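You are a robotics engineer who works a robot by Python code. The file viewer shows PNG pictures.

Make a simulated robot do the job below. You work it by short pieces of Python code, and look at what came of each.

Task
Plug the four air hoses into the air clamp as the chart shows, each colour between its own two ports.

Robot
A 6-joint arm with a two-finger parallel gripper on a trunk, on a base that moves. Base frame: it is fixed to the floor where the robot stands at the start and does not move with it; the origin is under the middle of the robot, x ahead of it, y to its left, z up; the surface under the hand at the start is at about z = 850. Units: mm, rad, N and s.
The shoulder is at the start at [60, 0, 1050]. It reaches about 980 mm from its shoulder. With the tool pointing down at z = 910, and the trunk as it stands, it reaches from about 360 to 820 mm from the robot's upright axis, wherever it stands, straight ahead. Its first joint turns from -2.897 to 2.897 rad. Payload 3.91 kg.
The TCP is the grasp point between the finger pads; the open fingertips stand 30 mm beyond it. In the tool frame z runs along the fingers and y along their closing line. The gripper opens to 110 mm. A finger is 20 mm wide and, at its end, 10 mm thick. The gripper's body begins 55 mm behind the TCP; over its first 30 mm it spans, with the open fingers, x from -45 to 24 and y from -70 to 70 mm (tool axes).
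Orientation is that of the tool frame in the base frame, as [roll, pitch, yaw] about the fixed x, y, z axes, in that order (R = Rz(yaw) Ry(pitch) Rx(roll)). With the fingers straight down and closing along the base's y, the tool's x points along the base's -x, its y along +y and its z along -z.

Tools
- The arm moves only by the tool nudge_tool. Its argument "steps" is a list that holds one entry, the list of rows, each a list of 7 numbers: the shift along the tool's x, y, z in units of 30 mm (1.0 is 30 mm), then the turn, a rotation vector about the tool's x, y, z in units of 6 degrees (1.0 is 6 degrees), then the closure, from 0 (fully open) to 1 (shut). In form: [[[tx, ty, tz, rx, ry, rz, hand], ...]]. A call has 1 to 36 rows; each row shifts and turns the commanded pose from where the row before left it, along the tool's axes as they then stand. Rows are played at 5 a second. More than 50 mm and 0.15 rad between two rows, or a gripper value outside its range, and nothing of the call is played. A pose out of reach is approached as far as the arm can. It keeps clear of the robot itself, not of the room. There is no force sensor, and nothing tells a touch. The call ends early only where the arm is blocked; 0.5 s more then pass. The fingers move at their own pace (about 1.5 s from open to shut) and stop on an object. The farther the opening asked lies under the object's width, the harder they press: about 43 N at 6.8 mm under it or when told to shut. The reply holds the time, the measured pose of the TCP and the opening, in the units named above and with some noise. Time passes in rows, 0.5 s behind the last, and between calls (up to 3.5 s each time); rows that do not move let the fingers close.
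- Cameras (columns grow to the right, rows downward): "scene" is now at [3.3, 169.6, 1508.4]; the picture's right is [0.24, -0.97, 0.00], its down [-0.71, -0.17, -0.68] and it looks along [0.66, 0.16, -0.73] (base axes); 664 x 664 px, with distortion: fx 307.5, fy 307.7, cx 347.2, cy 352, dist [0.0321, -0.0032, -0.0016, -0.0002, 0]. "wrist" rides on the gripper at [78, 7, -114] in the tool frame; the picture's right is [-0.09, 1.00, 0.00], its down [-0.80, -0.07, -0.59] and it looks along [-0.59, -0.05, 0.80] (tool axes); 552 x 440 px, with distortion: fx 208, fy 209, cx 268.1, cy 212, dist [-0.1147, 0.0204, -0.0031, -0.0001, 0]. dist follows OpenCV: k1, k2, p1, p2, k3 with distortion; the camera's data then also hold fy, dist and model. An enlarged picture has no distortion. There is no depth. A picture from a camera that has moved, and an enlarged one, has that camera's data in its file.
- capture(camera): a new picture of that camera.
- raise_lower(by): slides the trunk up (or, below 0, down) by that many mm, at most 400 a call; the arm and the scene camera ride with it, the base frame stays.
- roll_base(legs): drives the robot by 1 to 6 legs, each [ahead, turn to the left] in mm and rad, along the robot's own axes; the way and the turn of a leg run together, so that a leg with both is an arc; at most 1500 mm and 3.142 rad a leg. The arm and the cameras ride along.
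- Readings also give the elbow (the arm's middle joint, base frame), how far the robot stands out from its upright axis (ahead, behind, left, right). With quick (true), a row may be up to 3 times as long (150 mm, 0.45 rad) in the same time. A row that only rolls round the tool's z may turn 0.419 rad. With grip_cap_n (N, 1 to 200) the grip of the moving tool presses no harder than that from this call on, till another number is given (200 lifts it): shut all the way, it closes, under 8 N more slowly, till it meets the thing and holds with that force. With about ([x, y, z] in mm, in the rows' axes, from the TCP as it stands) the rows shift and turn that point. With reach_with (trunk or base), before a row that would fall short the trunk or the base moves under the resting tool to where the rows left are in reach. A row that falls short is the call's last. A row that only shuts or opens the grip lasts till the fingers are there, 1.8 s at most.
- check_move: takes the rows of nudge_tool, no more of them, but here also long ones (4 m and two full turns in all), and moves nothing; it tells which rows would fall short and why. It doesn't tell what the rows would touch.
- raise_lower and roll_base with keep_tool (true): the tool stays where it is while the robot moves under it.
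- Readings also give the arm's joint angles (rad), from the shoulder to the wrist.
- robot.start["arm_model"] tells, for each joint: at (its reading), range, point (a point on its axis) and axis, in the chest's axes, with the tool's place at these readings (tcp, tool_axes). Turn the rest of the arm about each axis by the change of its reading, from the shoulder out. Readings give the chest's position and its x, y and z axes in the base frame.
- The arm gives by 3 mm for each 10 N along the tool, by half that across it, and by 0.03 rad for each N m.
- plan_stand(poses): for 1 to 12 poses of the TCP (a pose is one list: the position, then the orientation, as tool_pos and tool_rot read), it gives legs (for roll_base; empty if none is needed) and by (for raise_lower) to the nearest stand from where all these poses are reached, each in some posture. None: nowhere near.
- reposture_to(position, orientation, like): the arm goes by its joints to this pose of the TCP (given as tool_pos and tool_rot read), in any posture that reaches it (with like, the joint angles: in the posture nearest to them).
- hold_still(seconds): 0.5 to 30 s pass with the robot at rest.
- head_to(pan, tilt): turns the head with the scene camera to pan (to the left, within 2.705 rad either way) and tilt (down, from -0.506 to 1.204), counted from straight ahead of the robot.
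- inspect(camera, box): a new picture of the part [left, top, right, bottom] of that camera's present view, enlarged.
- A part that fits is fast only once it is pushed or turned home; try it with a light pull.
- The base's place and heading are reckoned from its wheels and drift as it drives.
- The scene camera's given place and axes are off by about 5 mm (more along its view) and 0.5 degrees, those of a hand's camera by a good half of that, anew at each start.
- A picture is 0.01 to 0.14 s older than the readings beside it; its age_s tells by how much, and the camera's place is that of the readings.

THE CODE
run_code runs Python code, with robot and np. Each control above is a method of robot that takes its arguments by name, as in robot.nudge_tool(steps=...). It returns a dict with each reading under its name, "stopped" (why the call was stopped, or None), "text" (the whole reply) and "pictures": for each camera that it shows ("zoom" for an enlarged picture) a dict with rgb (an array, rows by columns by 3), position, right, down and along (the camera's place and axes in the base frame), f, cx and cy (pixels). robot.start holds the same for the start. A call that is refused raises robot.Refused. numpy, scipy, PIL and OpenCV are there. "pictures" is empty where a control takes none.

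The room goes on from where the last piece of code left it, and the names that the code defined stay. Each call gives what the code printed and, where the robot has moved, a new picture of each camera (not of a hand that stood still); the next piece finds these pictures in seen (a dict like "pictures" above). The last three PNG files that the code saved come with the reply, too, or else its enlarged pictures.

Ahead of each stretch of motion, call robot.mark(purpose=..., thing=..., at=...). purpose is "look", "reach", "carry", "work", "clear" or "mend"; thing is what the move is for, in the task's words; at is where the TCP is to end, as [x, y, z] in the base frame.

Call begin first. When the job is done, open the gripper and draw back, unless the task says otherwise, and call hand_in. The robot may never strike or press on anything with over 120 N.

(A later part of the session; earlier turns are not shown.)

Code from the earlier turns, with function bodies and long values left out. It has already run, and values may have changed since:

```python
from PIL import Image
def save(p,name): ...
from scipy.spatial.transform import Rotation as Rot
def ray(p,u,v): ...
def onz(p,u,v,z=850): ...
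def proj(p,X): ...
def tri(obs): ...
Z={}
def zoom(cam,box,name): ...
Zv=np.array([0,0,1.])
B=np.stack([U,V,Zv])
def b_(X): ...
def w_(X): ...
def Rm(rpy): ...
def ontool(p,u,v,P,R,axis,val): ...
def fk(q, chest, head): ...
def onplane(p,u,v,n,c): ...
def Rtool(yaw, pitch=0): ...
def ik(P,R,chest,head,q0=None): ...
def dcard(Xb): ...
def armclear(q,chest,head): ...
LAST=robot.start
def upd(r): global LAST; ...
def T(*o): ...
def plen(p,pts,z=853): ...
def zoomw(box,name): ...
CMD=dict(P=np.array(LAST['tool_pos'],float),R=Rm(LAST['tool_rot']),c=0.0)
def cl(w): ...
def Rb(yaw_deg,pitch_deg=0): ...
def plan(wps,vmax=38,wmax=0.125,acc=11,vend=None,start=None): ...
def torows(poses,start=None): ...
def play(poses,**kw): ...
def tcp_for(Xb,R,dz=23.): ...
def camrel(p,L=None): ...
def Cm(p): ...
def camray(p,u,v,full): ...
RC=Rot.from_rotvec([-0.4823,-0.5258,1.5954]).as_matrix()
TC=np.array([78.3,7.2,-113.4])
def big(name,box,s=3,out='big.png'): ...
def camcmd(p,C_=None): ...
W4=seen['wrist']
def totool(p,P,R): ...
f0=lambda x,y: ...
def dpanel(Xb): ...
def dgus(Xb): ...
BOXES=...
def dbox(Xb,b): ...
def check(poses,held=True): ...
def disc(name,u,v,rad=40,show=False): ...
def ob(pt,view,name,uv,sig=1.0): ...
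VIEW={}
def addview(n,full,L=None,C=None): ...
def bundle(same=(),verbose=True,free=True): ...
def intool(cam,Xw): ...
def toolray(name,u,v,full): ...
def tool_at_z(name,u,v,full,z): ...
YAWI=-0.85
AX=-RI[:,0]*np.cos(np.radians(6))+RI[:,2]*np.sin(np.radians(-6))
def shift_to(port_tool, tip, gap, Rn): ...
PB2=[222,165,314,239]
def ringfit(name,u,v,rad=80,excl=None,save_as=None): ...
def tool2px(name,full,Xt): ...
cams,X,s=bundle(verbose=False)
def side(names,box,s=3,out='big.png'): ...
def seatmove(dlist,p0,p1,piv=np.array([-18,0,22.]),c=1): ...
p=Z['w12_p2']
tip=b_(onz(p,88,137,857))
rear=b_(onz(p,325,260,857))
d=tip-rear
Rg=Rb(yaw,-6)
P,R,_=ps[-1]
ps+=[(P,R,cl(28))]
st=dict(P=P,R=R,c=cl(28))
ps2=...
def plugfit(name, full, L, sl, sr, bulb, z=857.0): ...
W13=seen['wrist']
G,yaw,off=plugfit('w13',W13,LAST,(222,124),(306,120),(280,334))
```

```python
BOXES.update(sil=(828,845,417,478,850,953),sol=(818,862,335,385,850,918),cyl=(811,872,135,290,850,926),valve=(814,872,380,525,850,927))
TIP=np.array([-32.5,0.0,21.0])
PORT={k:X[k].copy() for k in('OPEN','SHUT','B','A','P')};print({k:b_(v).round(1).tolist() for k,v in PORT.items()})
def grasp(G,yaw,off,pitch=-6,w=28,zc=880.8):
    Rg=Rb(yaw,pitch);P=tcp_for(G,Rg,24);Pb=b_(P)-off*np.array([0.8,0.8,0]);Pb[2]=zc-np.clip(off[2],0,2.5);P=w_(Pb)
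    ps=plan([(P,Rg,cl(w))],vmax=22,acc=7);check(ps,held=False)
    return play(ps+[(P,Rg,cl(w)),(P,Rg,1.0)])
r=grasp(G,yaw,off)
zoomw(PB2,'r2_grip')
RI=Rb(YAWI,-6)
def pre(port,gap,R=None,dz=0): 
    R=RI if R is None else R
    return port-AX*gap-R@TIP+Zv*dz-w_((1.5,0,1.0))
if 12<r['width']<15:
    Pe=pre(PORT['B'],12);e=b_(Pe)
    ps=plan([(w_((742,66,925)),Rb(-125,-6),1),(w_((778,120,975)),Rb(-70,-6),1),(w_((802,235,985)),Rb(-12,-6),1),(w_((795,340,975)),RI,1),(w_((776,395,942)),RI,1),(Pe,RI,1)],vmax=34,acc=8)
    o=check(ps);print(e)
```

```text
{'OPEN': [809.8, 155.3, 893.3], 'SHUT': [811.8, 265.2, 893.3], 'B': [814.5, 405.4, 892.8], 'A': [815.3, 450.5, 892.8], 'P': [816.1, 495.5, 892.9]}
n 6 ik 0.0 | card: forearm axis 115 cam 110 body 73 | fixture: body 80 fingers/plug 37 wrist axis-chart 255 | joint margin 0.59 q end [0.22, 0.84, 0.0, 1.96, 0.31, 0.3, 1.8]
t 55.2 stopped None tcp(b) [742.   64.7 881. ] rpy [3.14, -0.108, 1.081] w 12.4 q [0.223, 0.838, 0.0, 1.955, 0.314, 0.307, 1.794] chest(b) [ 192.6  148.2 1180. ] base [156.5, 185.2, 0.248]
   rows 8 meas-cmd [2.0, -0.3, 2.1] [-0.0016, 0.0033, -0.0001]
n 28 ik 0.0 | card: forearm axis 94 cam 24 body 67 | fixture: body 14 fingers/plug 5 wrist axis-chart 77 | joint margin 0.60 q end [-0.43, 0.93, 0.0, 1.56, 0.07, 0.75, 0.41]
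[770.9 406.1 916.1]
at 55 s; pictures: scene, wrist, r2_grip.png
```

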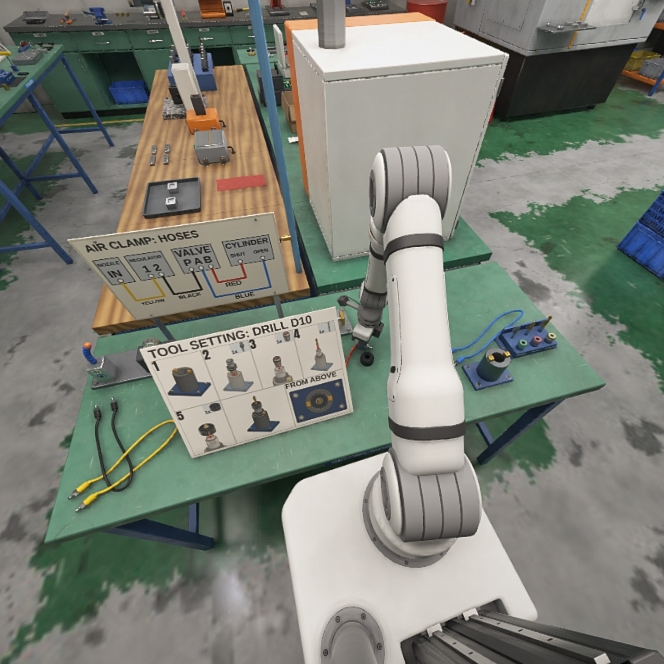

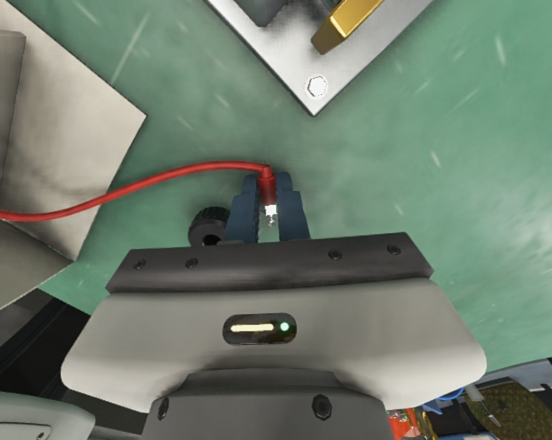

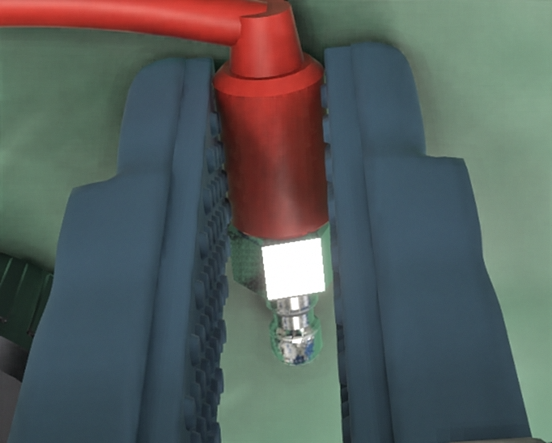

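```python
TIP=np.array([-35,0.6,20.8])
Pe=pre(PORT['B'],9)
ps=plan([(w_((742,66,925)),Rb(-125,-6),1),(w_((778,120,978)),Rb(-70,-6),1),(w_((802,235,988)),Rb(-12,-6),1),(w_((792,335,978)),RI,1),(w_((773,393,944)),RI,1),(Pe,RI,1)],vmax=34,acc=8)
o=check(ps);print(b_(Pe))
robot.mark(purpose='carry',thing='red hose, second plug to VALVE B',at=Pe.tolist())
r=play(ps)
zoomw(PB2,'w14_c')
```

```text
n 28 ik 0.0 | card: forearm axis 95 cam 18 body 66 | fixture: body 14 fingers/plug 7 wrist axis-chart 77 | joint margin 0.60 q end [-0.43, 0.93, 0.0, 1.56, 0.07, 0.75, 0.41]
[771.4 405.5 916.1]
t 61.2 stopped None tcp(b) [772.9 405.7 916.8] rpy [3.139, -0.1, -2.925] w 12.4 q [-0.428, 0.925, 0.0, 1.557, 0.066, 0.747, 0.412] chest(b) [ 193.1  148.1 1180. ] base [156.5, 185.2, 0.248]
   rows 28 meas-cmd [1.5, 0.2, 0.7] [-0.003, -0.0047, 0.004]
at 61 s; pictures: scene, wrist, w14_c.png
```

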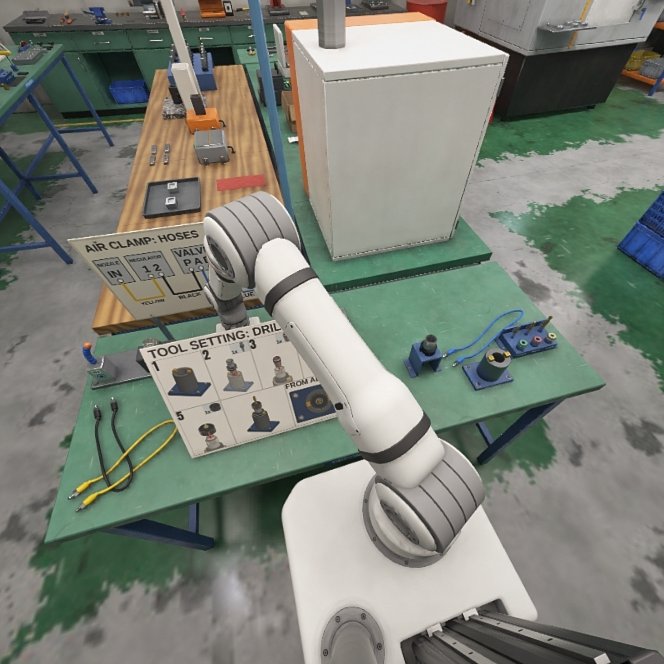

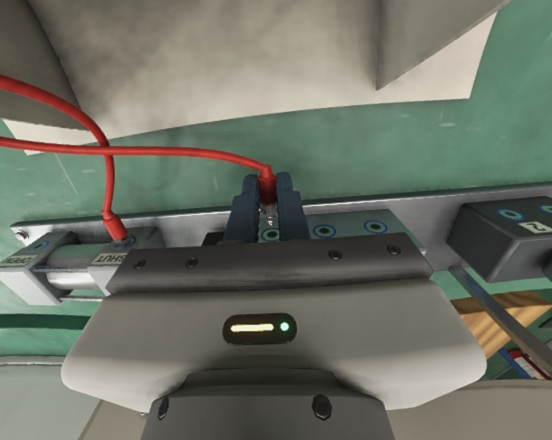

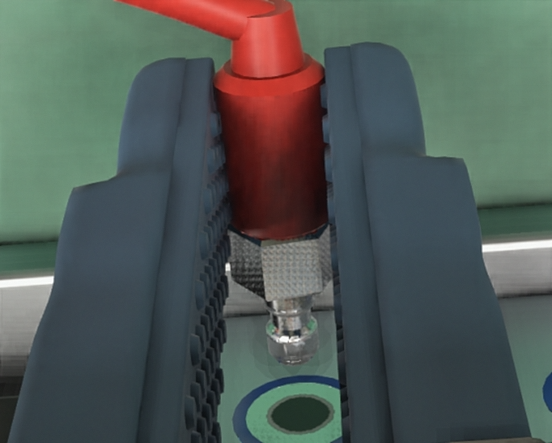

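```python
W14=seen['wrist'];L14=LAST
zoomw([305,190,397,264],'w14_AP');zoomw([0,200,150,290],'w14_cyl');zoomw([440,170,552,270],'w14_reg')
```

```text
at 61 s; pictures: w14_AP.png, w14_cyl.png, w14_reg.png
```

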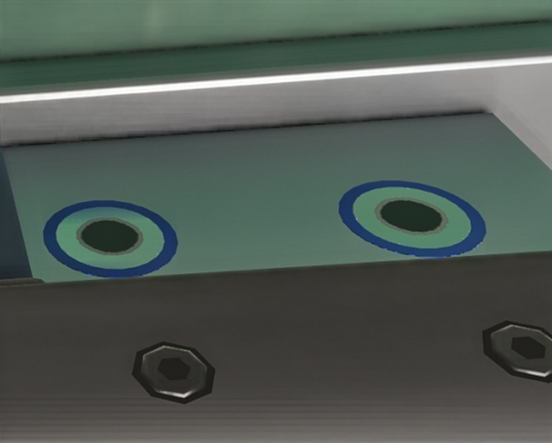

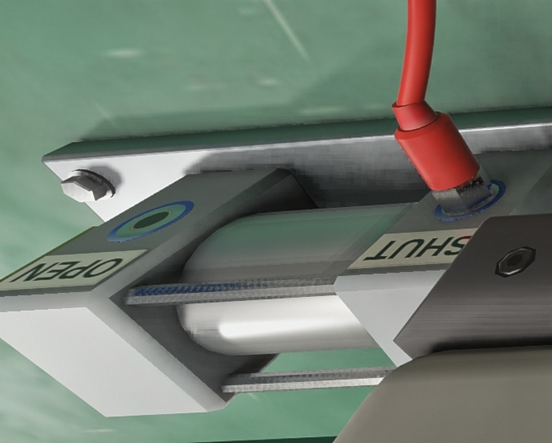

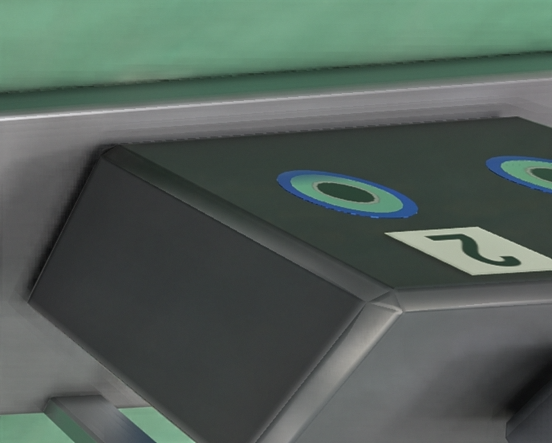

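```python
addview('14',W14,L14)
for pt_,nm,uv in [('B','w14_c',(300,414)),('A','w14_AP',(110,236)),('P','w14_AP',(411,215)),('OPEN','w14_cyl',(151,220)),('R2','w14_reg',(346,191))]: ob(pt_,'14',nm,disc(nm,*uv,show=True),0.5)
ob('R2','1','w1_valve',disc('w1_valve',246,199,show=True),0.7)
for pt_,nm,uv in [('bolt','w14_cyl',(79,189)),('pc','w14_cyl',(43,161))]: ob(pt_,'14',nm,uv,1.2)
cams,X,s=bundle()
def handpose(cam):
    Rt=cam[1]@RC.T;Pt=cam[0]-Rt@TC;return Pt,Rt
pt=intool(cams['14'],X['B']);print('B in tool',pt.round(2))
Pt,Rt=handpose(cams['14']);print(B@(Pt-CMD['P']),Rot.from_matrix(CMD['R'].T@Rt).as_rotvec().round(4).tolist())
print('bulb',tool_at_z('w14_c',292.5,341,W14,20.8).round(2),'sleeve',[tool_at_z('w14_c',*q,W14,24.8).round(2).tolist() for q in[(216,82),(324,74)]],'hex',[tool_at_z('w14_c',*q,W14,z).round(2).tolist() for q,z in[((261,245),16.3),((320,239),16.3),((266,300),15.4),((324,293),15.4)]])
```

```text
w14_c [[300.1, 413.8, 55.8, 32.6], [300.1, 413.8, 56.4, 33.2], [300.1, 413.8, 57.0, 33.7]]
w14_AP [[109.2, 235.9, 55.0, 30.1], [109.2, 235.9, 55.7, 30.7], [109.2, 235.9, 56.2, 31.2]]
w14_AP [[410.7, 215.6, 60.9, 28.1], [410.7, 215.6, 61.5, 28.6], [410.7, 215.6, 62.0, 29.0]]
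w14_cyl [[150.5, 219.8, 36.9, 7.6], [150.5, 219.8, 37.8, 8.2], [150.5, 219.8, 38.5, 8.6]]
w14_reg [[345.3, 192.1, 57.4, 12.9], [345.3, 192.1, 58.0, 13.3], [345.3, 192.1, 58.5, 13.7]]
w1_valve [[245.7, 199.2, 8.1, 2.1], [245.6, 199.1, 8.7, 2.6], [245.6, 199.1, 9.3, 3.1]]
cost 24.2 n 57 mount [-0.5 -0.2  0.7 -0.1 -0.2 -0.1]
 view 1 [ 0.  -0.  -0.  -0.3 -0.3 -0.6]
 view 14 [ 0.1  0.1  0.1 -0.2  0.  -0.2]
 view 4 [-0.1  0.1  0.   0.5  0.4 -0.2]
 view 5 [ 0.4 -0.   0.1 -0.8 -1.   0. ]
 view 6 [-0.  -0.4  0.2 -0.4  0.  -0.7]
 view 7 [-0.2 -0.5 -0.4  0.8 -0.4 -0.2]
 view 8 [-0.2  0.8  0.1  0.3  1.2  2. ]
  A [815.  450.3 892.9]
  B [814.2 405.2 893. ]
  OPEN [809.8 155.3 893.3]
  P [815.9 495.5 892.8]
  R2 [817.  628.9 894.1]
  SHUT [811.7 265.2 893.3]
  bolt [811.8  93.6 868.4]
  cardTR [ 685.5  164.  1115.7]
  foot [725.4 163.8 853. ]
  nut [684.5  72.3 873.4]
  pc [800.8  81.6 862.5]
  sil1 [836.9 425.2 949.9]
  sil2 [835.9 468.7 951.1]
  vtop [818.8 521.9 926.1]
B in tool [-43.8   0.1  19.4]
[1.2 0.5 0.6] [-0.0021, -0.005, 0.0041]
bulb [-31.2  -0.1  20.8] sleeve [[7.81, -6.47, 24.8], [7.75, 6.99, 24.8]] hex [[-11.38, -2.57, 16.3], [-11.1, 5.01, 16.3], [-19.57, -2.67, 15.4], [-19.08, 4.99, 15.4]]
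at 61 s; pictures: none, as the robot has not moved
```

```python
def insert(pt,hexx,lat=0.,zax=24.0,p0=-6,over=10.3,tag='ins',yaw=None):
    # pt: port in the tool frame; hexx: tool x of the hex's front; lat: tool y of the nipple; zax: tool z of the plug's axis at x=0
    yaw=YAWI if yaw is None else yaw
    tn=np.tan(np.radians(-p0));piv=np.array([hexx,lat,zax+tn*hexx])
    port=CMD['P']+CMD['R']@pt;cur=CMD['P']+CMD['R']@piv
    travel=(port-cur)@AX+0.4;corr=(port-cur)-AX*((port-cur)@AX)
    print('travel %.1f'%travel,'cross correction',(B@corr).round(2))
    gap=travel-15
    ds=list(np.linspace(0,gap-1,max(2,int(np.ceil((gap-1)/4.5))+1))[1:]) if gap>2 else [0]
    n0=len(ds);ds+=[gap+2,gap+6,gap+10,gap+14.5,gap+19,gap+23,travel+over,travel+over,travel+over]
    ps=[]
    for i,d in enumerate(ds):
        k=np.clip((d-(gap+8))/(travel+over-2-(gap+8)),0,1);Rn=Rb(yaw,p0+1.5*k)
        ps.append((cur+corr*min(1,(i+1)/max(1,n0-0.5))+AX*d-Rn@piv,Rn,1))
    for d,k in((travel+over-4,0.66),(travel+over-9,0.2),(travel-2.5,-0.15),(travel-2.5,-0.15)):
        Rn=Rb(yaw,p0+1.5*k);ps.append((cur+corr+AX*d-Rn@piv,Rn,1))
    return ps
ps=insert(pt,-19.5,lat=-0.05)
robot.mark(purpose='work',thing='red hose, push plug into VALVE B',at=ps[-1][0].tolist())
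r=play(ps)
zoomw(PB2,'w15_c');side(['w12_c','w15_c'],(210,200,350,410))
```

```text
travel 24.8 cross correction [ 0.   0.1 -0.1]
t 64.3 stopped None tcp(b) [797.7 405.4 917.4] rpy [3.138, -0.104, -2.917] w 12.3 q [-0.408, 0.965, 0.0, 1.464, 0.066, 0.805, 0.389] chest(b) [ 194.   147.6 1180.3] base [156.7, 185.2, 0.248]
   rows 15 meas-cmd [3.9, 0.1, 1.2] [-0.0032, -0.0046, -0.0039]
at 64 s; pictures: scene, wrist, w15_c.png, big.png
```

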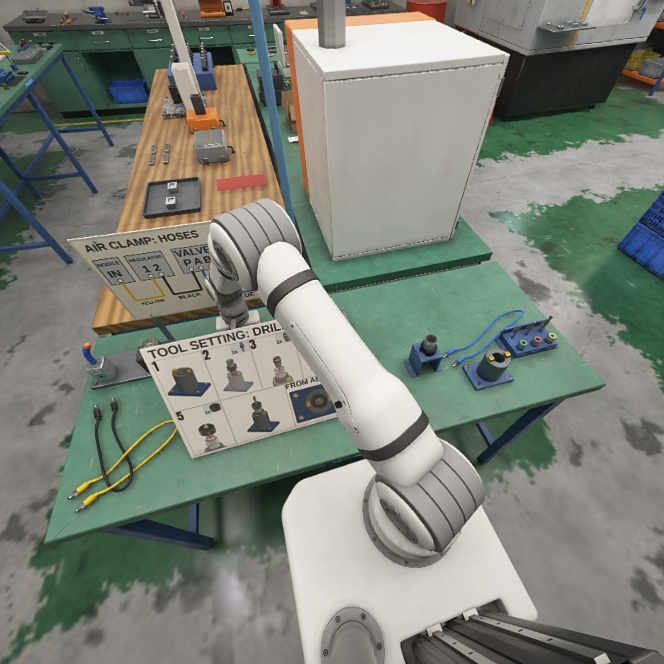

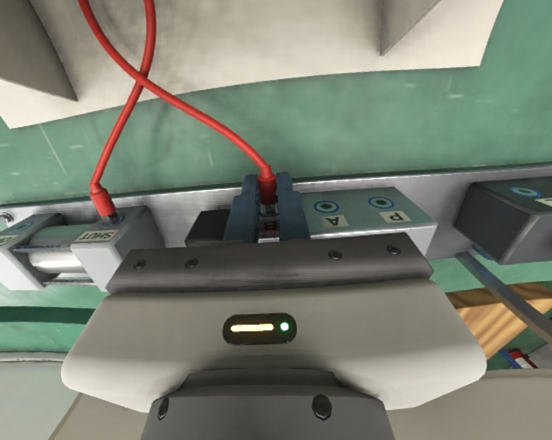

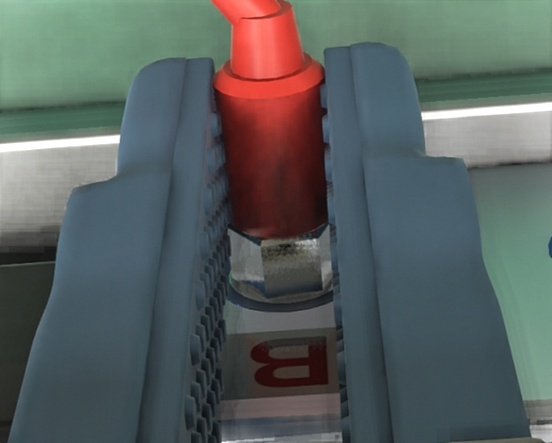

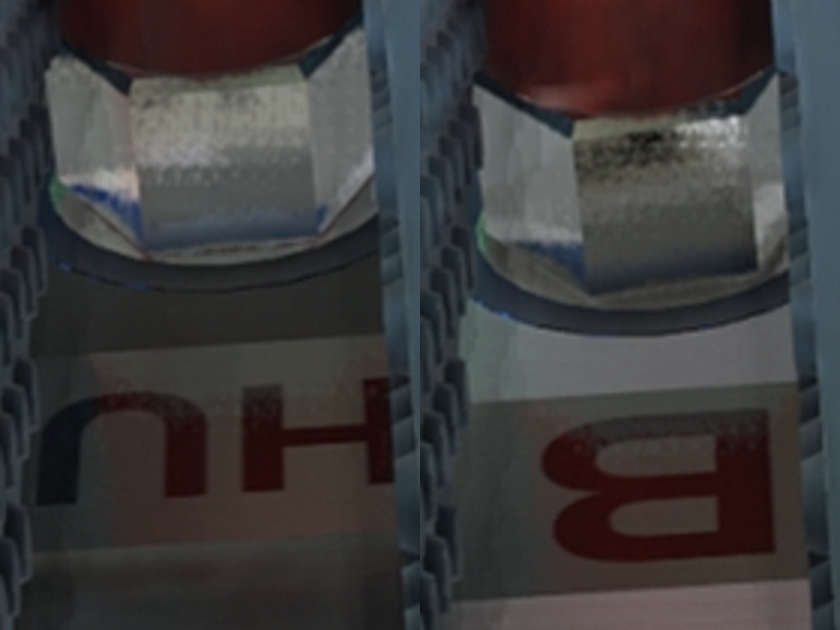

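```python
zoom('scene',[400,290,570,400],'s15_blue')
im=Image.fromarray(W4['rgb'].astype(np.uint8)).crop((70,0,280,150)).resize((1050,750),Image.BICUBIC);im.save('a.png')
save(Z['w1_blue'],'b.png')
```

```text
at 64 s; pictures: s15_blue.png, a.png, b.png
```

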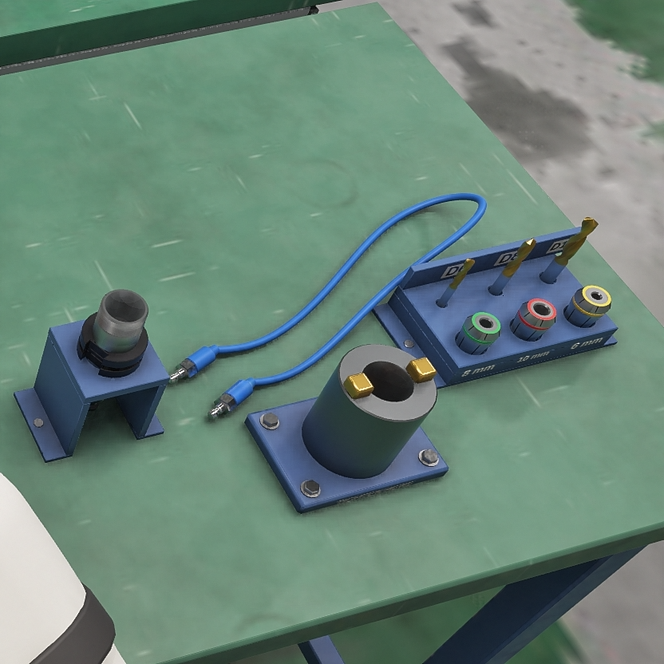

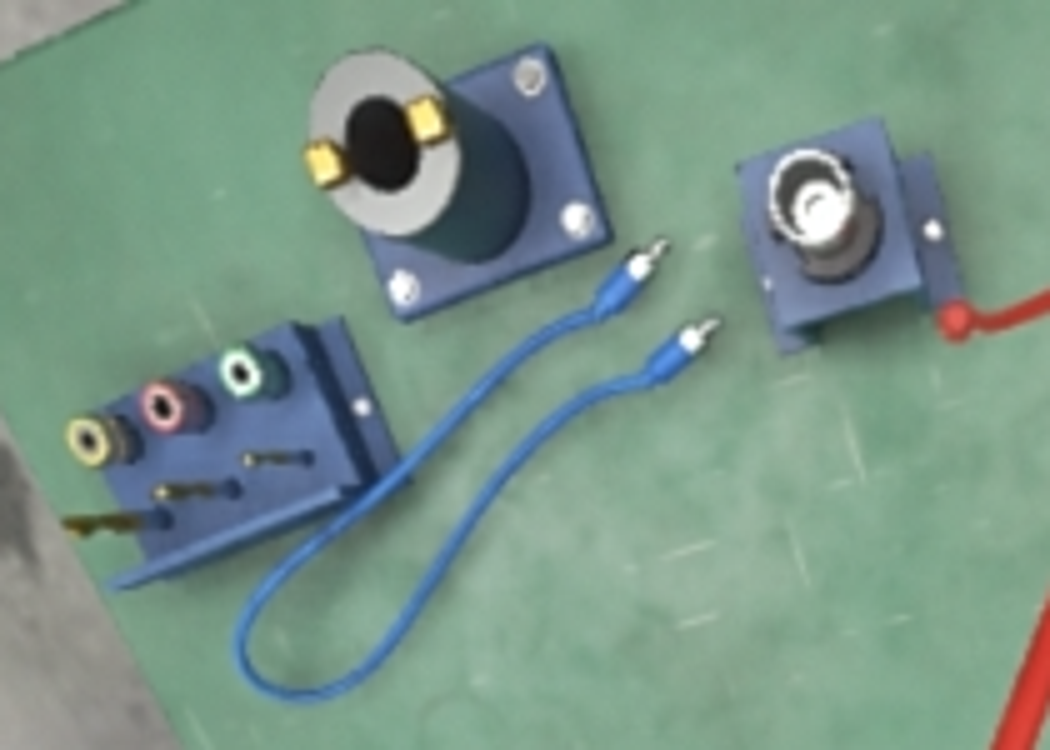

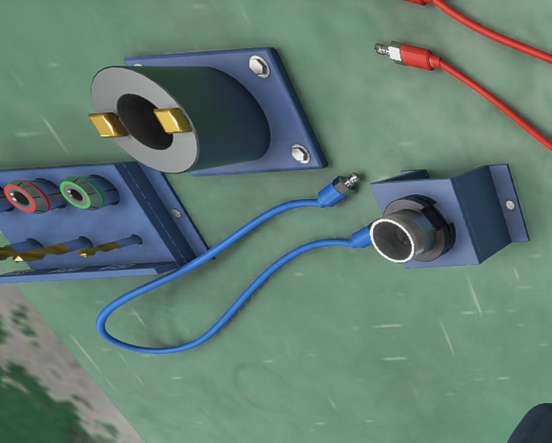

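```python
f4=lambda x,y:(70+(x+.5)/5-.5,(y+.5)/5-.5)
wb=Z['w1_blue']
for n,a,b in [('key L',(427,116),(169,120)),('key R',(324,162),(104,124)),('fix top centre',(381,143),(143,120)),('fix bolt',(577,219),(300,153)),('fix bolt2',(529,75),(259,65)),('stand top FR',(736,166),(372,183)),('stand top FL',(881,118),(450,177)),('stand top BL',(921,286),(478,264)),('holder',(812,194),(391,241)),('green',(241,374),(75,194)),('b2 tip',(666,243),(358,177)),('b2 rear',(605,301),(324,198)),('b1 rear',(660,371),(356,240)),('loop',(243,655),(100,327))]:
    print(n,T((W4,*f4(*a)),(wb,*b)))
print('stand top BR',b_(onz(W4,*f4(775,324),933)))
print('fix rim',[b_(onz(W4,*f4(*q),945)) for q in[(460,165),(400,236),(310,115),(365,49)]])
print('b1',b_(onz(W4,*f4(717,321),857)),b_(onz(W4,*f4(660,371),857)),'b2',b_(onz(W4,*f4(666,243),857)),b_(onz(W4,*f4(605,301),857)))
print('fix plate',[b_(onz(W4,*f4(*q),862)) for q in[(610,235),(545,44),(403,319)]])
print('rack',[b_(onz(W4,*f4(*q),z)) for q,z in[((412,483),853),((340,317),853),((345,488),905),((112,585),905)]])
```

```text
key L (array([ 539. , -223.6,  948.8]), [0.6, 0.6])
key R (array([ 538. , -273.5,  946.7]), [0.7, 0.7])
fix top centre (array([ 537.7, -249.8,  940.3]), [0.5, 0.5])
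fix bolt (array([ 569.3, -202.2,  865.7]), [0.7, 0.7])
fix bolt2 (array([ 509. , -201.2,  865.1]), [0.7, 0.7])
stand top FR (array([ 589.3, -112.2,  928.8]), [0.7, 0.7])
stand top FL (array([589.9, -49.5, 928.7]), [0.2, 0.2])
stand top BL (array([653.8, -50.8, 931.8]), [0.5, 0.5])
holder (array([621.1, -79.8, 986.9]), [0.3, 0.3])
green (array([ 582.7, -377.2,  903.5]), [0.5, 0.5])
b2 tip (array([ 590.7, -165.8,  859.7]), [0.9, 0.9])
b2 rear (array([ 604.7, -204. ,  860.7]), [0.8, 0.8])
b1 rear (array([ 641.3, -189.1,  864.7]), [0.7, 0.7])
loop (array([ 697. , -464.5,  885.7]), [0.4, 0.4])
stand top BR [ 649.7 -115.9  933. ]
fix rim [array([ 556.9, -219.6,  945. ]), array([ 571.2, -255.7,  945. ]), array([ 520.6, -272.5,  945. ]), array([ 509. , -239.7,  945. ])]
b1 [ 628.5 -154.8  857. ] [ 640.7 -190.6  857. ] b2 [ 589.3 -166.9  857. ] [ 603.2 -205.5  857. ]
fix plate [array([ 579. , -190.8,  862. ]), array([ 498.8, -190.5,  862. ]), array([ 578.4, -306.6,  862. ])]
rack [array([ 647.3, -342.5,  853. ]), array([ 564.1, -342.6,  853. ]), array([ 645.2, -350.9,  905. ]), array([ 642.9, -502.9,  905. ])]
at 64 s; pictures: none, as the robot has not moved
```

```python
BOXES.update(stand=(588,654,-115,-49,850,932),holder=(597,645,-104,-56,850,988),fix=(503,573,-284,-214,850,950),fixplate=(498,579,-307,-190,850,867),rack=(560,650,-505,-342,850,965),nut=(663,706,51,94,850,875))
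def release(w=28,p_from=-6.2,p0=-6):
    ps=seatmove([2.5],p_from,p0);P,R,_=ps[-1];ps+=[(P,R,cl(w))];return ps,dict(P=P,R=R,c=cl(w))
G=np.array([637.5,-181,857]);Rg=Rb(108.8,0)
ps,st=release()
b0=b_(st['P'])
ps2=plan([(w_((b0[0],b0[1],950)),st['R'],cl(28)),(w_((802,375,992)),st['R'],cl(28)),(w_((800,150,1010)),Rb(25,-4),cl(28)),(w_((745,-90,1010)),Rb(78,-1),cl(28)),(w_((660,-180,975)),Rb(104,0),cl(28)),(tcp_for(G+[0,0,60],Rg,24),Rg,cl(28))],start=st,vmax=42)
check(ps2,held=False)
robot.mark(purpose='clear',thing='red hose, second plug',at=w_((802,375,992)).tolist())
r=play(ps)
robot.mark(purpose='reach',thing='blue hose, first plug',at=tcp_for(G,Rg,24).tolist())
r=play(ps2)
zoomw([222,125,314,199],'w16')
```

```text
n 24 ik 0.0 | card: forearm axis 114 cam 30 body 65 | fixture: body 20 fingers/plug 8 wrist axis-chart 77 | joint margin 0.39 q end [0.72, 0.73, 0.0, 1.91, -0.0, 0.5, -2.61]
t 65.4 stopped None tcp(b) [797.9 403.6 918.4] rpy [3.138, -0.104, -2.917] w 28.4 q [-0.407, 0.965, 0.0, 1.461, 0.066, 0.81, 0.387] chest(b) [ 191.6  147.4 1179.6] base [156.5, 185.2, 0.248]
   rows 2 meas-cmd [1.7, -1.6, 2.3] [-0.0032, -0.0007, -0.0039]
t 70.7 stopped None tcp(b) [ 638.9 -180.8  942.6] rpy [-3.133, -0.001, -1.006] w 28.4 q [0.726, 0.728, 0.0, 1.911, 0.014, 0.497, -2.621] chest(b) [ 191.4  147.2 1179.6] base [156.5, 185.2, 0.248]
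   rows 24 meas-cmd [1.4, 0.2, 1.6] [0.0086, 0.001, -0.0012]
at 71 s; pictures: scene, wrist, w16.png
```

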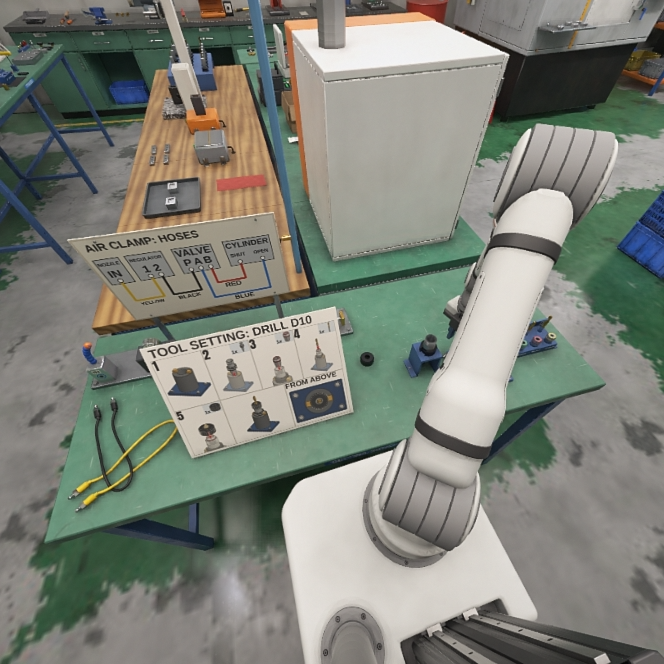

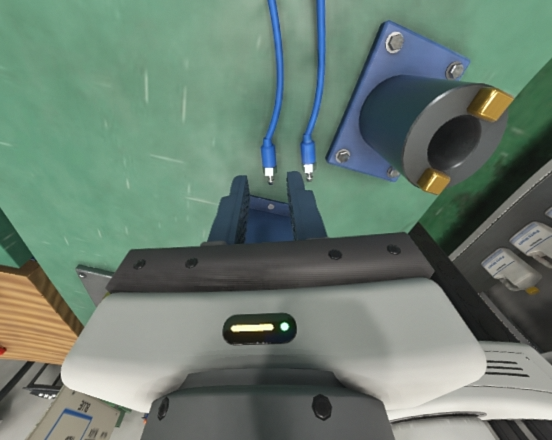

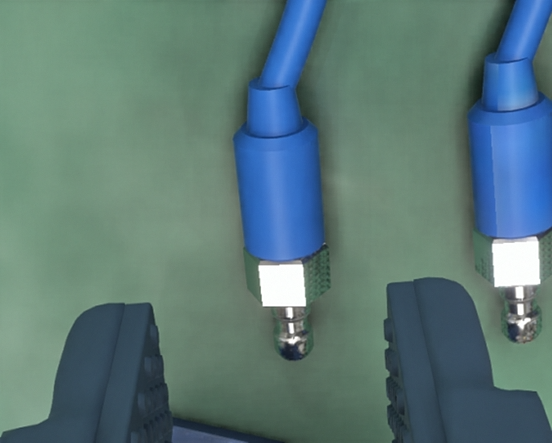

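```python
W16=seen['wrist'];L16=LAST
G,yaw,off=plugfit('w16',W16,LAST,(233,140),(318,133),(292,341))
G2,yaw2,_=plugfit('w16',W16,LAST,(468,117),(552,110),(521,325))
Rg=Rb(yaw,0);P=tcp_for(G,Rg,24)
o=check(plan([(P,Rg,cl(28))],vmax=22,acc=7),held=False)
Bd=(P+np.array([[x,y,z] for x in np.linspace(-45,24,8) for y in np.linspace(-62,62,15) for z in(-55,-80,-105)])@Rg.T)@B.T
print({k:dbox(Bd,BOXES[k]).min().round(1) for k in('stand','holder','fix','rack')})
print('key',T((W16,433,179),(Z['w1_blue'],169,120)))
```

```text
sleeve width 14.07 (14.2) length 37.99 (38.8) grasp [ 637.9 -181.2  857. ] yaw 108.4 hand is off its command by [0.5 0.4 1.6]
sleeve width 13.58 (14.2) length 38.85 (38.8) grasp [ 601.  -194.4  857. ] yaw 113.2 hand is off its command by [0.5 0.4 1.6]
n 6 ik 0.0 | card: forearm axis 335 cam 422 body 284 | fixture: body 14 fingers/plug 35 wrist axis-chart 500 | joint margin 0.40 q end [0.72, 0.86, 0.0, 1.88, -0.0, 0.4, -2.6]
{'stand': np.float64(13.4), 'holder': np.float64(26.4), 'fix': np.float64(10.5), 'rack': np.float64(118.5)}
key (array([ 539.5, -227. ,  944.2]), [0.1, 0.1])
at 71 s; pictures: none, as the robot has not moved
```

```python
r=grasp(G,yaw,off,pitch=0)
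zoomw(PB2,'b1_grip')
if 11.5<r['width']<15:
    b0=b_(CMD['P'])
    ps=plan([(w_((b0[0]+4,b0[1]-3,950)),CMD['R'],1),(w_((705,-215,1130)),Rb(78,4),1),(w_((735,-225,1330)),Rb(38,14),1),(w_((770,-215,1455)),Rb(8,28),1),(w_((815,-195,1475)),Rb(0,34),1)],vmax=40,acc=8)
    o=check(ps);print(robot.check_move(steps=[torows(ps)[:36]])['text'])
```

```text
n 6 ik 0.0 | card: forearm axis 335 cam 422 body 284 | fixture: body 13 fingers/plug 34 wrist axis-chart 500 | joint margin 0.40 q end [0.72, 0.87, 0.0, 1.88, -0.0, 0.4, -2.6]
t 72.9 stopped None tcp(b) [ 639.5 -181.7  881.2] rpy [-3.138, -0.005, -1.014] w 13.1 q [0.723, 0.862, 0.0, 1.88, 0.003, 0.396, -2.602] chest(b) [ 191.4  147.2 1179.6] base [156.5, 185.2, 0.248]
   rows 8 meas-cmd [2.1, -0.2, 2.0] [0.0036, 0.005, -0.0007]
n 24 ik 0.0 | card: forearm axis 336 cam 424 body 288 | fixture: body 13 fingers/plug 34 wrist axis-chart 501 | joint margin 0.40 q end [0.66, 0.47, 0.0, 0.86, 0.36, 1.34, -0.65]
every row is in reach
at 73 s; pictures: scene, wrist, b1_grip.png
```

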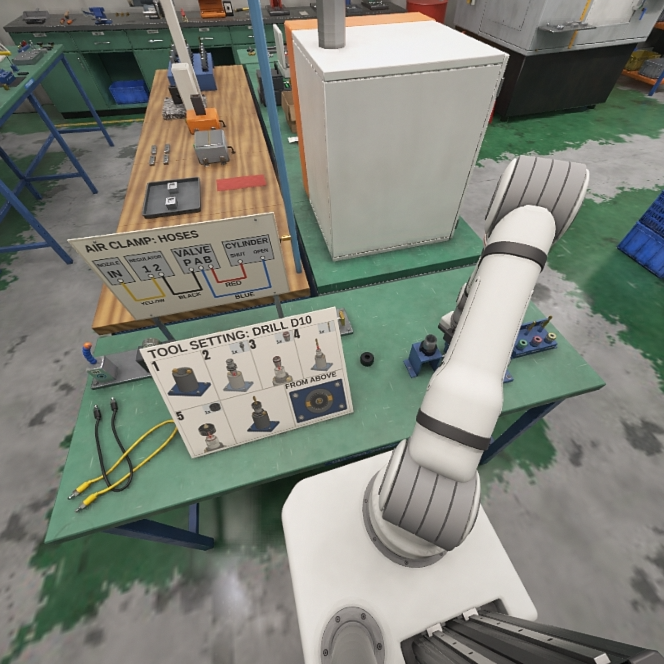

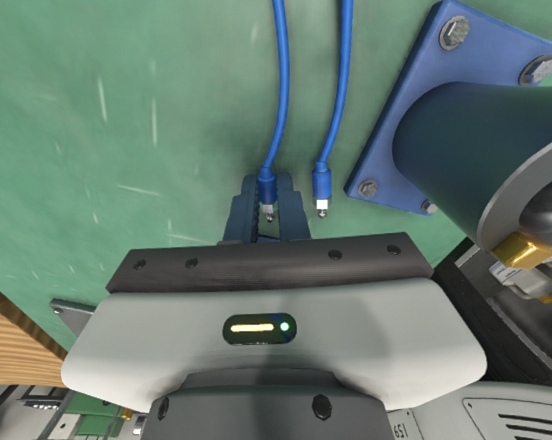

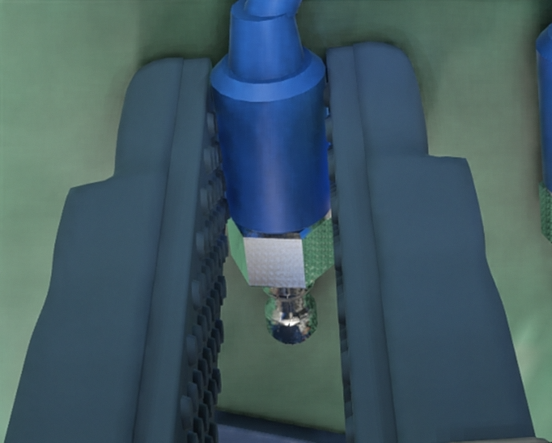

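```python
robot.mark(purpose='carry',thing='blue hose, first plug to CYLINDER OPEN',at=w_((792,155,917)).tolist())
r=play(ps)
```

```text
t 78.1 stopped None tcp(b) [ 814.8 -194.5 1477.3] rpy [3.14, 0.601, -2.91] w 13.1 q [0.67, 0.466, 0.0, 0.862, 0.361, 1.332, -0.651] chest(b) [ 191.2  147.4 1179.6] base [156.5, 185.2, 0.248]
   rows 24 meas-cmd [-0.2, 0.5, 2.3] [0.0006, -0.0076, 0.0032]
at 78 s; pictures: scene, wrist
```

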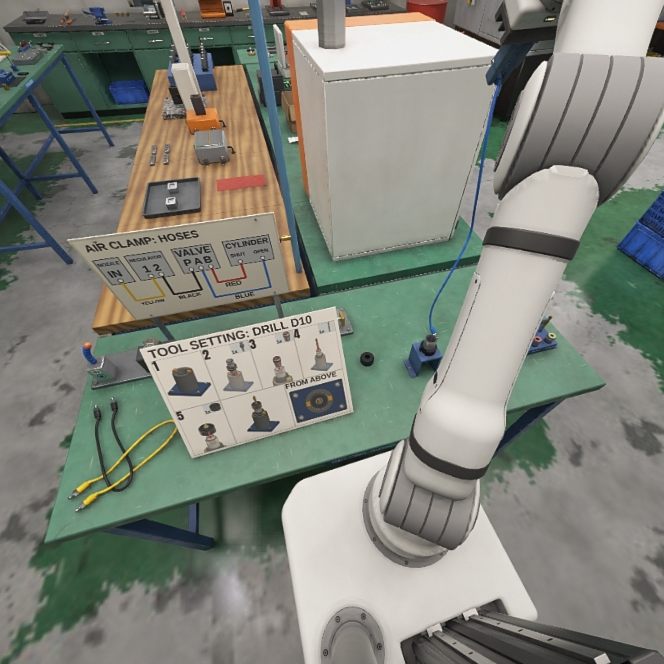

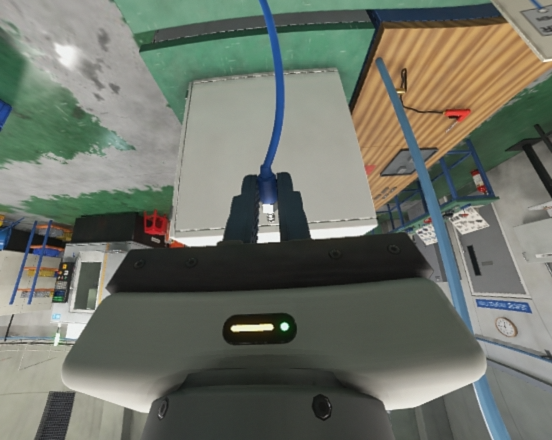

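```python
a=zoom('scene',[390,270,500,380],'s17a');b=zoom('scene',[390,270,500,380],'s17b')
for z in (880,900,930,960):print(z,b_(onz(seen['scene'],433,330,z)))
```

```text
880 [ 706.5 -157.6  880. ]
900 [ 692.6 -146.   900. ]
930 [ 671.7 -128.7  930. ]
960 [ 650.8 -111.3  960. ]
at 80 s; pictures: s17a.png, s17b.png
```

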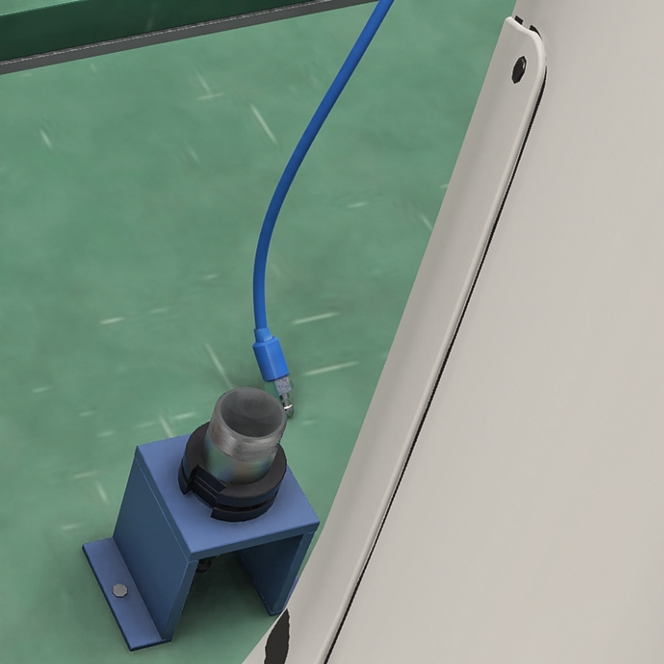

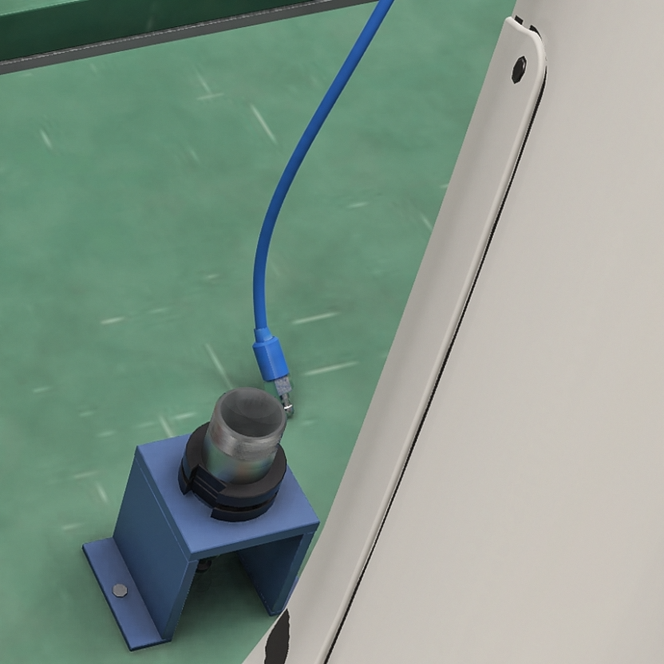

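```python
TIP=np.array([-32.8,0.0,24.0]);R0I=Rb(YAWI,0)
Pe=pre(PORT['A'],8,R0I)
robot.mark(purpose='carry',thing='blue hose, first plug to VALVE A',at=Pe.tolist())
ps=plan([(w_((878,-115,1478)),Rb(0,38),1),(w_((868,30,1435)),Rb(0,26),1),(w_((830,170,1320)),Rb(0,9),1),(w_((804,300,1150)),Rb(YAWI,-4),1),(w_((798,400,1020)),Rb(YAWI,-6),1),(w_((778,444,962)),Rb(YAWI,-6),1),(w_((774,450,935)),Rb(YAWI,-3),1),(Pe,R0I,1)],vmax=32,acc=7)
o=check(ps);print(b_(Pe),len(ps));print(robot.check_move(steps=[torows(ps)[:36]])['text'])
print(o[-12:].round(0))
```

```text
n 34 ik 0.0 | card: forearm axis 80 cam 15 body 65 | fixture: body 20 fingers/plug 7 wrist axis-chart 80 | joint margin 0.67 q end [-0.51, 0.93, 0.0, 1.54, -0.0, 0.67, 0.54]
[773.  451.1 915.8] 34
every row is in reach
[[  0. 191. 148. 108.  43.  65.  89.   1.]
 [  0. 173. 124. 109.  44.  67.  87.   1.]
 [  0. 158. 101. 105.  44.  68.  87.   1.]
 [  0. 145.  79.  99.  44.  69.  82.   1.]
 [  0. 135.  59.  99.  44.  68.  80.   1.]
 [  0. 130.  43. 103.  45.  43.  81.   1.]
 [  0. 123.  27.  96.  52.  18.  87.   1.]
 [  0. 116.  15.  90.  62.  16.  97.   1.]
 [  0. 109.  21.  76.  49.   7. 107.   1.]
 [  0.  96.  26.  69.  33.   9. 117.   1.]
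 [  0.  85.  29.  66.  24.   8. 124.   1.]
 [  0.  80.  29.  65.  20.   8. 127.   1.]]
at 80 s; pictures: scene, wrist
```

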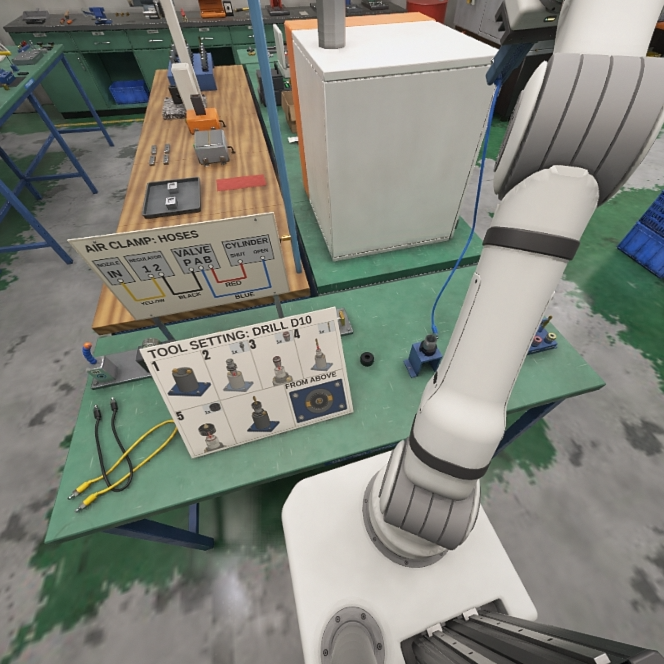

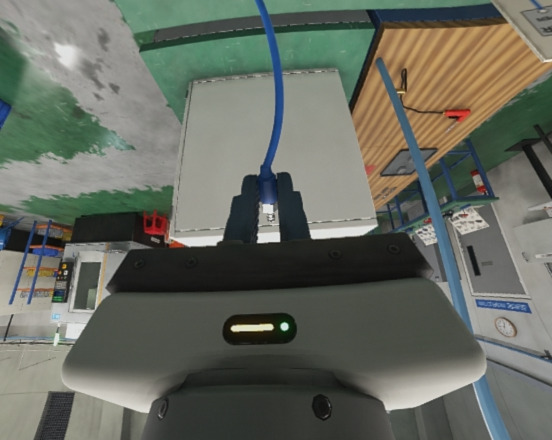

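```python
r=play(ps)
zoomw(PB2,'w18_c')
```

```text
t 86.9 stopped None tcp(b) [773.5 452.3 917.3] rpy [-3.14, 0.003, -2.919] w 13.1 q [-0.513, 0.93, 0.0, 1.539, -0.007, 0.67, 0.548] chest(b) [ 191.4  147.2 1179.6] base [156.5, 185.2, 0.248]
   rows 34 meas-cmd [0.5, 1.2, 1.5] [0.0016, -0.003, -0.0019]
at 87 s; pictures: scene, wrist, w18_c.png
```

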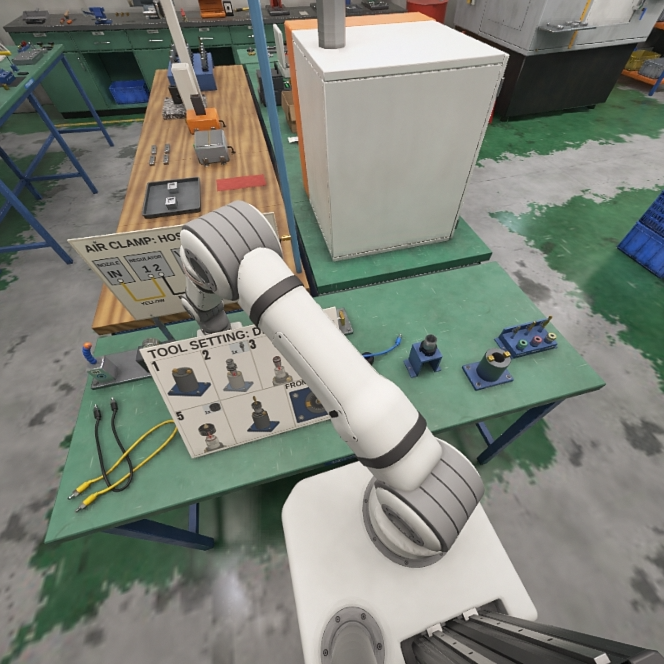

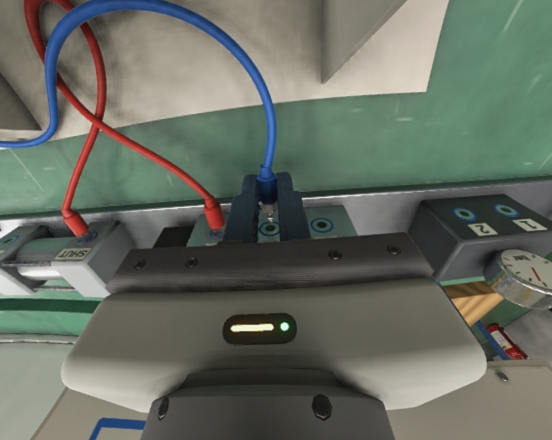

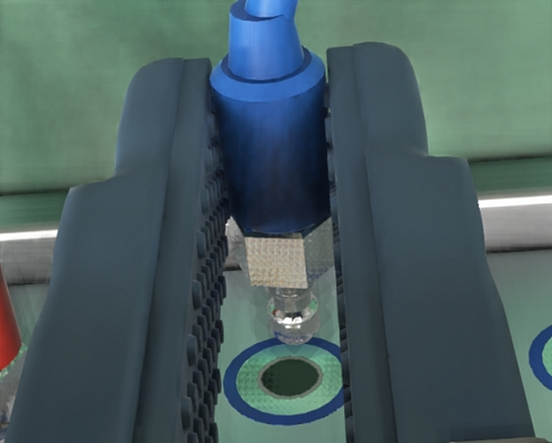

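```python
W18=seen['wrist'];L18=LAST
zoomw([290,190,382,264],'w18_P');zoomw([420,180,552,310],'w18_reg');zoomw([0,200,110,290],'w18_cyl')
```

```text
at 87 s; pictures: w18_P.png, w18_reg.png, w18_cyl.png
```

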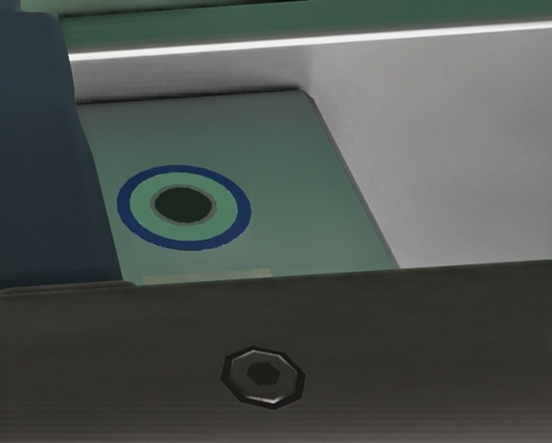

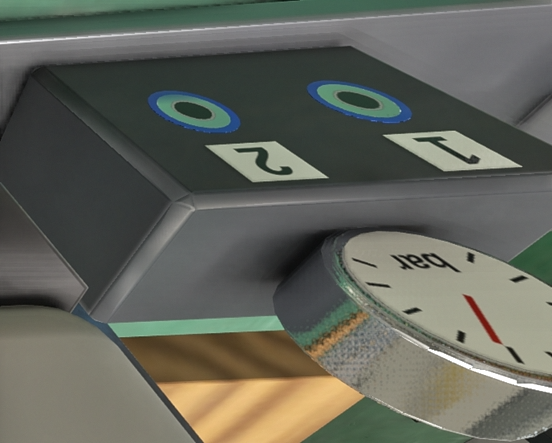

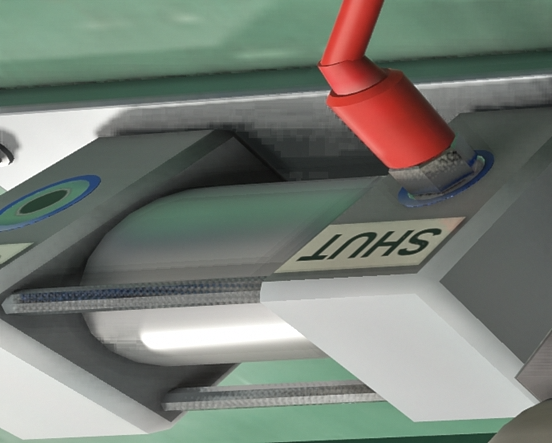

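```python
addview('18',W18,L18)
for pt_,nm,uv in [('A','w18_c',(290,378)),('P','w18_P',(183,205)),('OPEN','w18_cyl',(43,202)),('R2','w18_reg',(193,110)),('R1','w18_reg',(358,100))]: ob(pt_,'18',nm,disc(nm,*uv,show=True),0.5)
ob('R1','1','w1_valve',disc('w1_valve',293,197,show=True),0.7)
ob('gauge','18','w18_reg',(488,322),6);ob('gauge','1','w1_valve',(299,237),2)
cams,X,s=bundle(verbose=False);print(2*s.cost,{k:b_(X[k]).round(1).tolist() for k in('A','P','R2','R1','gauge')})
pt=intool(cams['18'],X['A']);print('A in tool',pt.round(2))
Pt,Rt=handpose(cams['18']);print(B@(Pt-CMD['P']),Rot.from_matrix(CMD['R'].T@Rt).as_rotvec().round(4).tolist())
print('bulb',tool_at_z('w18_c',291.5,320,W18,24).round(2),'sleeve',[tool_at_z('w18_c',*q,W18,24).round(2).tolist() for q in[(212,80),(326,71)]],'hex',[tool_at_z('w18_c',*q,W18,z).round(2).tolist() for q,z in[((243,238),17.8),((301,239),17),((249,285),17.8),((305,287),17)]])
big('w18_c',(200,200,380,440),4)
```

```text
w18_c [[289.3, 377.0, 55.0, 35.1], [289.4, 377.0, 55.5, 35.7], [289.4, 377.0, 56.0, 36.1]]
w18_P [[182.9, 204.6, 55.0, 33.4], [182.9, 204.6, 55.6, 33.9], [182.9, 204.6, 56.2, 34.5]]
w18_cyl [[42.9, 201.4, 49.7, 10.3], [42.9, 201.4, 50.6, 10.8], [42.9, 201.4, 51.3, 11.2]]
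w18_reg [[192.8, 110.0, 37.6, 12.2], [192.8, 110.0, 38.1, 12.7], [192.8, 110.0, 38.5, 13.0]]
w18_reg [[357.8, 99.7, 42.6, 11.1], [357.8, 99.7, 43.2, 11.5], [357.8, 99.7, 43.7, 11.9]]
w1_valve [[292.3, 196.9, 8.2, 2.1], [292.3, 196.9, 8.9, 2.5], [292.3, 196.9, 9.6, 3.0]]
25.383564425664844 {'A': [814.6, 450.3, 893.1], 'P': [815.4, 495.3, 893.1], 'R2': [817.2, 629.9, 893.4], 'R1': [817.3, 673.8, 894.0], 'gauge': [824.9, 640.8, 957.9]}
A in tool [-41.   -1.2  24.5]
[0.5 1.  1.5] [0.0018, -0.005, -0.0013]
bulb [-30.   -0.1  24. ] sleeve [[8.53, -6.85, 24.0], [8.54, 7.26, 24.0]] hex [[-11.13, -4.89, 17.8], [-11.38, 2.57, 17.0], [-18.71, -4.87, 17.8], [-19.09, 2.52, 17.0]]
at 87 s; pictures: big.png
```

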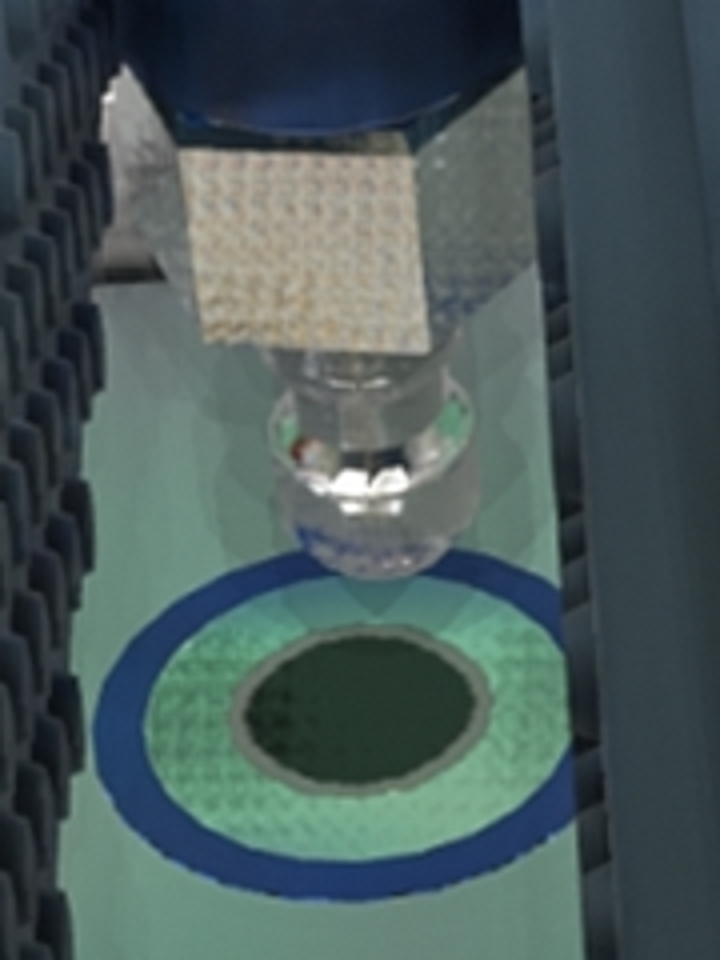

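```python
ps=insert(pt,-18.9,lat=0.15,p0=0)
robot.mark(purpose='work',thing='blue hose, push plug into VALVE A',at=ps[-1][0].tolist())
r=play(ps)
zoomw(PB2,'w19_c');side(['w15_c','w19_c'],(210,200,350,410))
zoom('scene',[350,300,450,400],'s19')
```

```text
travel 22.5 cross correction [-0.  -1.4 -0.5]
t 89.9 stopped None tcp(b) [797.6 450.6 916.2] rpy [-3.14, 0.003, -2.92] w 13.1 q [-0.492, 0.965, 0.0, 1.463, -0.007, 0.709, 0.527] chest(b) [ 193.9  147.4 1179.9] base [156.7, 185.2, 0.248]
   rows 15 meas-cmd [4.5, 1.2, 0.8] [0.0016, -0.0069, -0.0009]
at 90 s; pictures: scene, wrist, w19_c.png, big.png, s19.png
```

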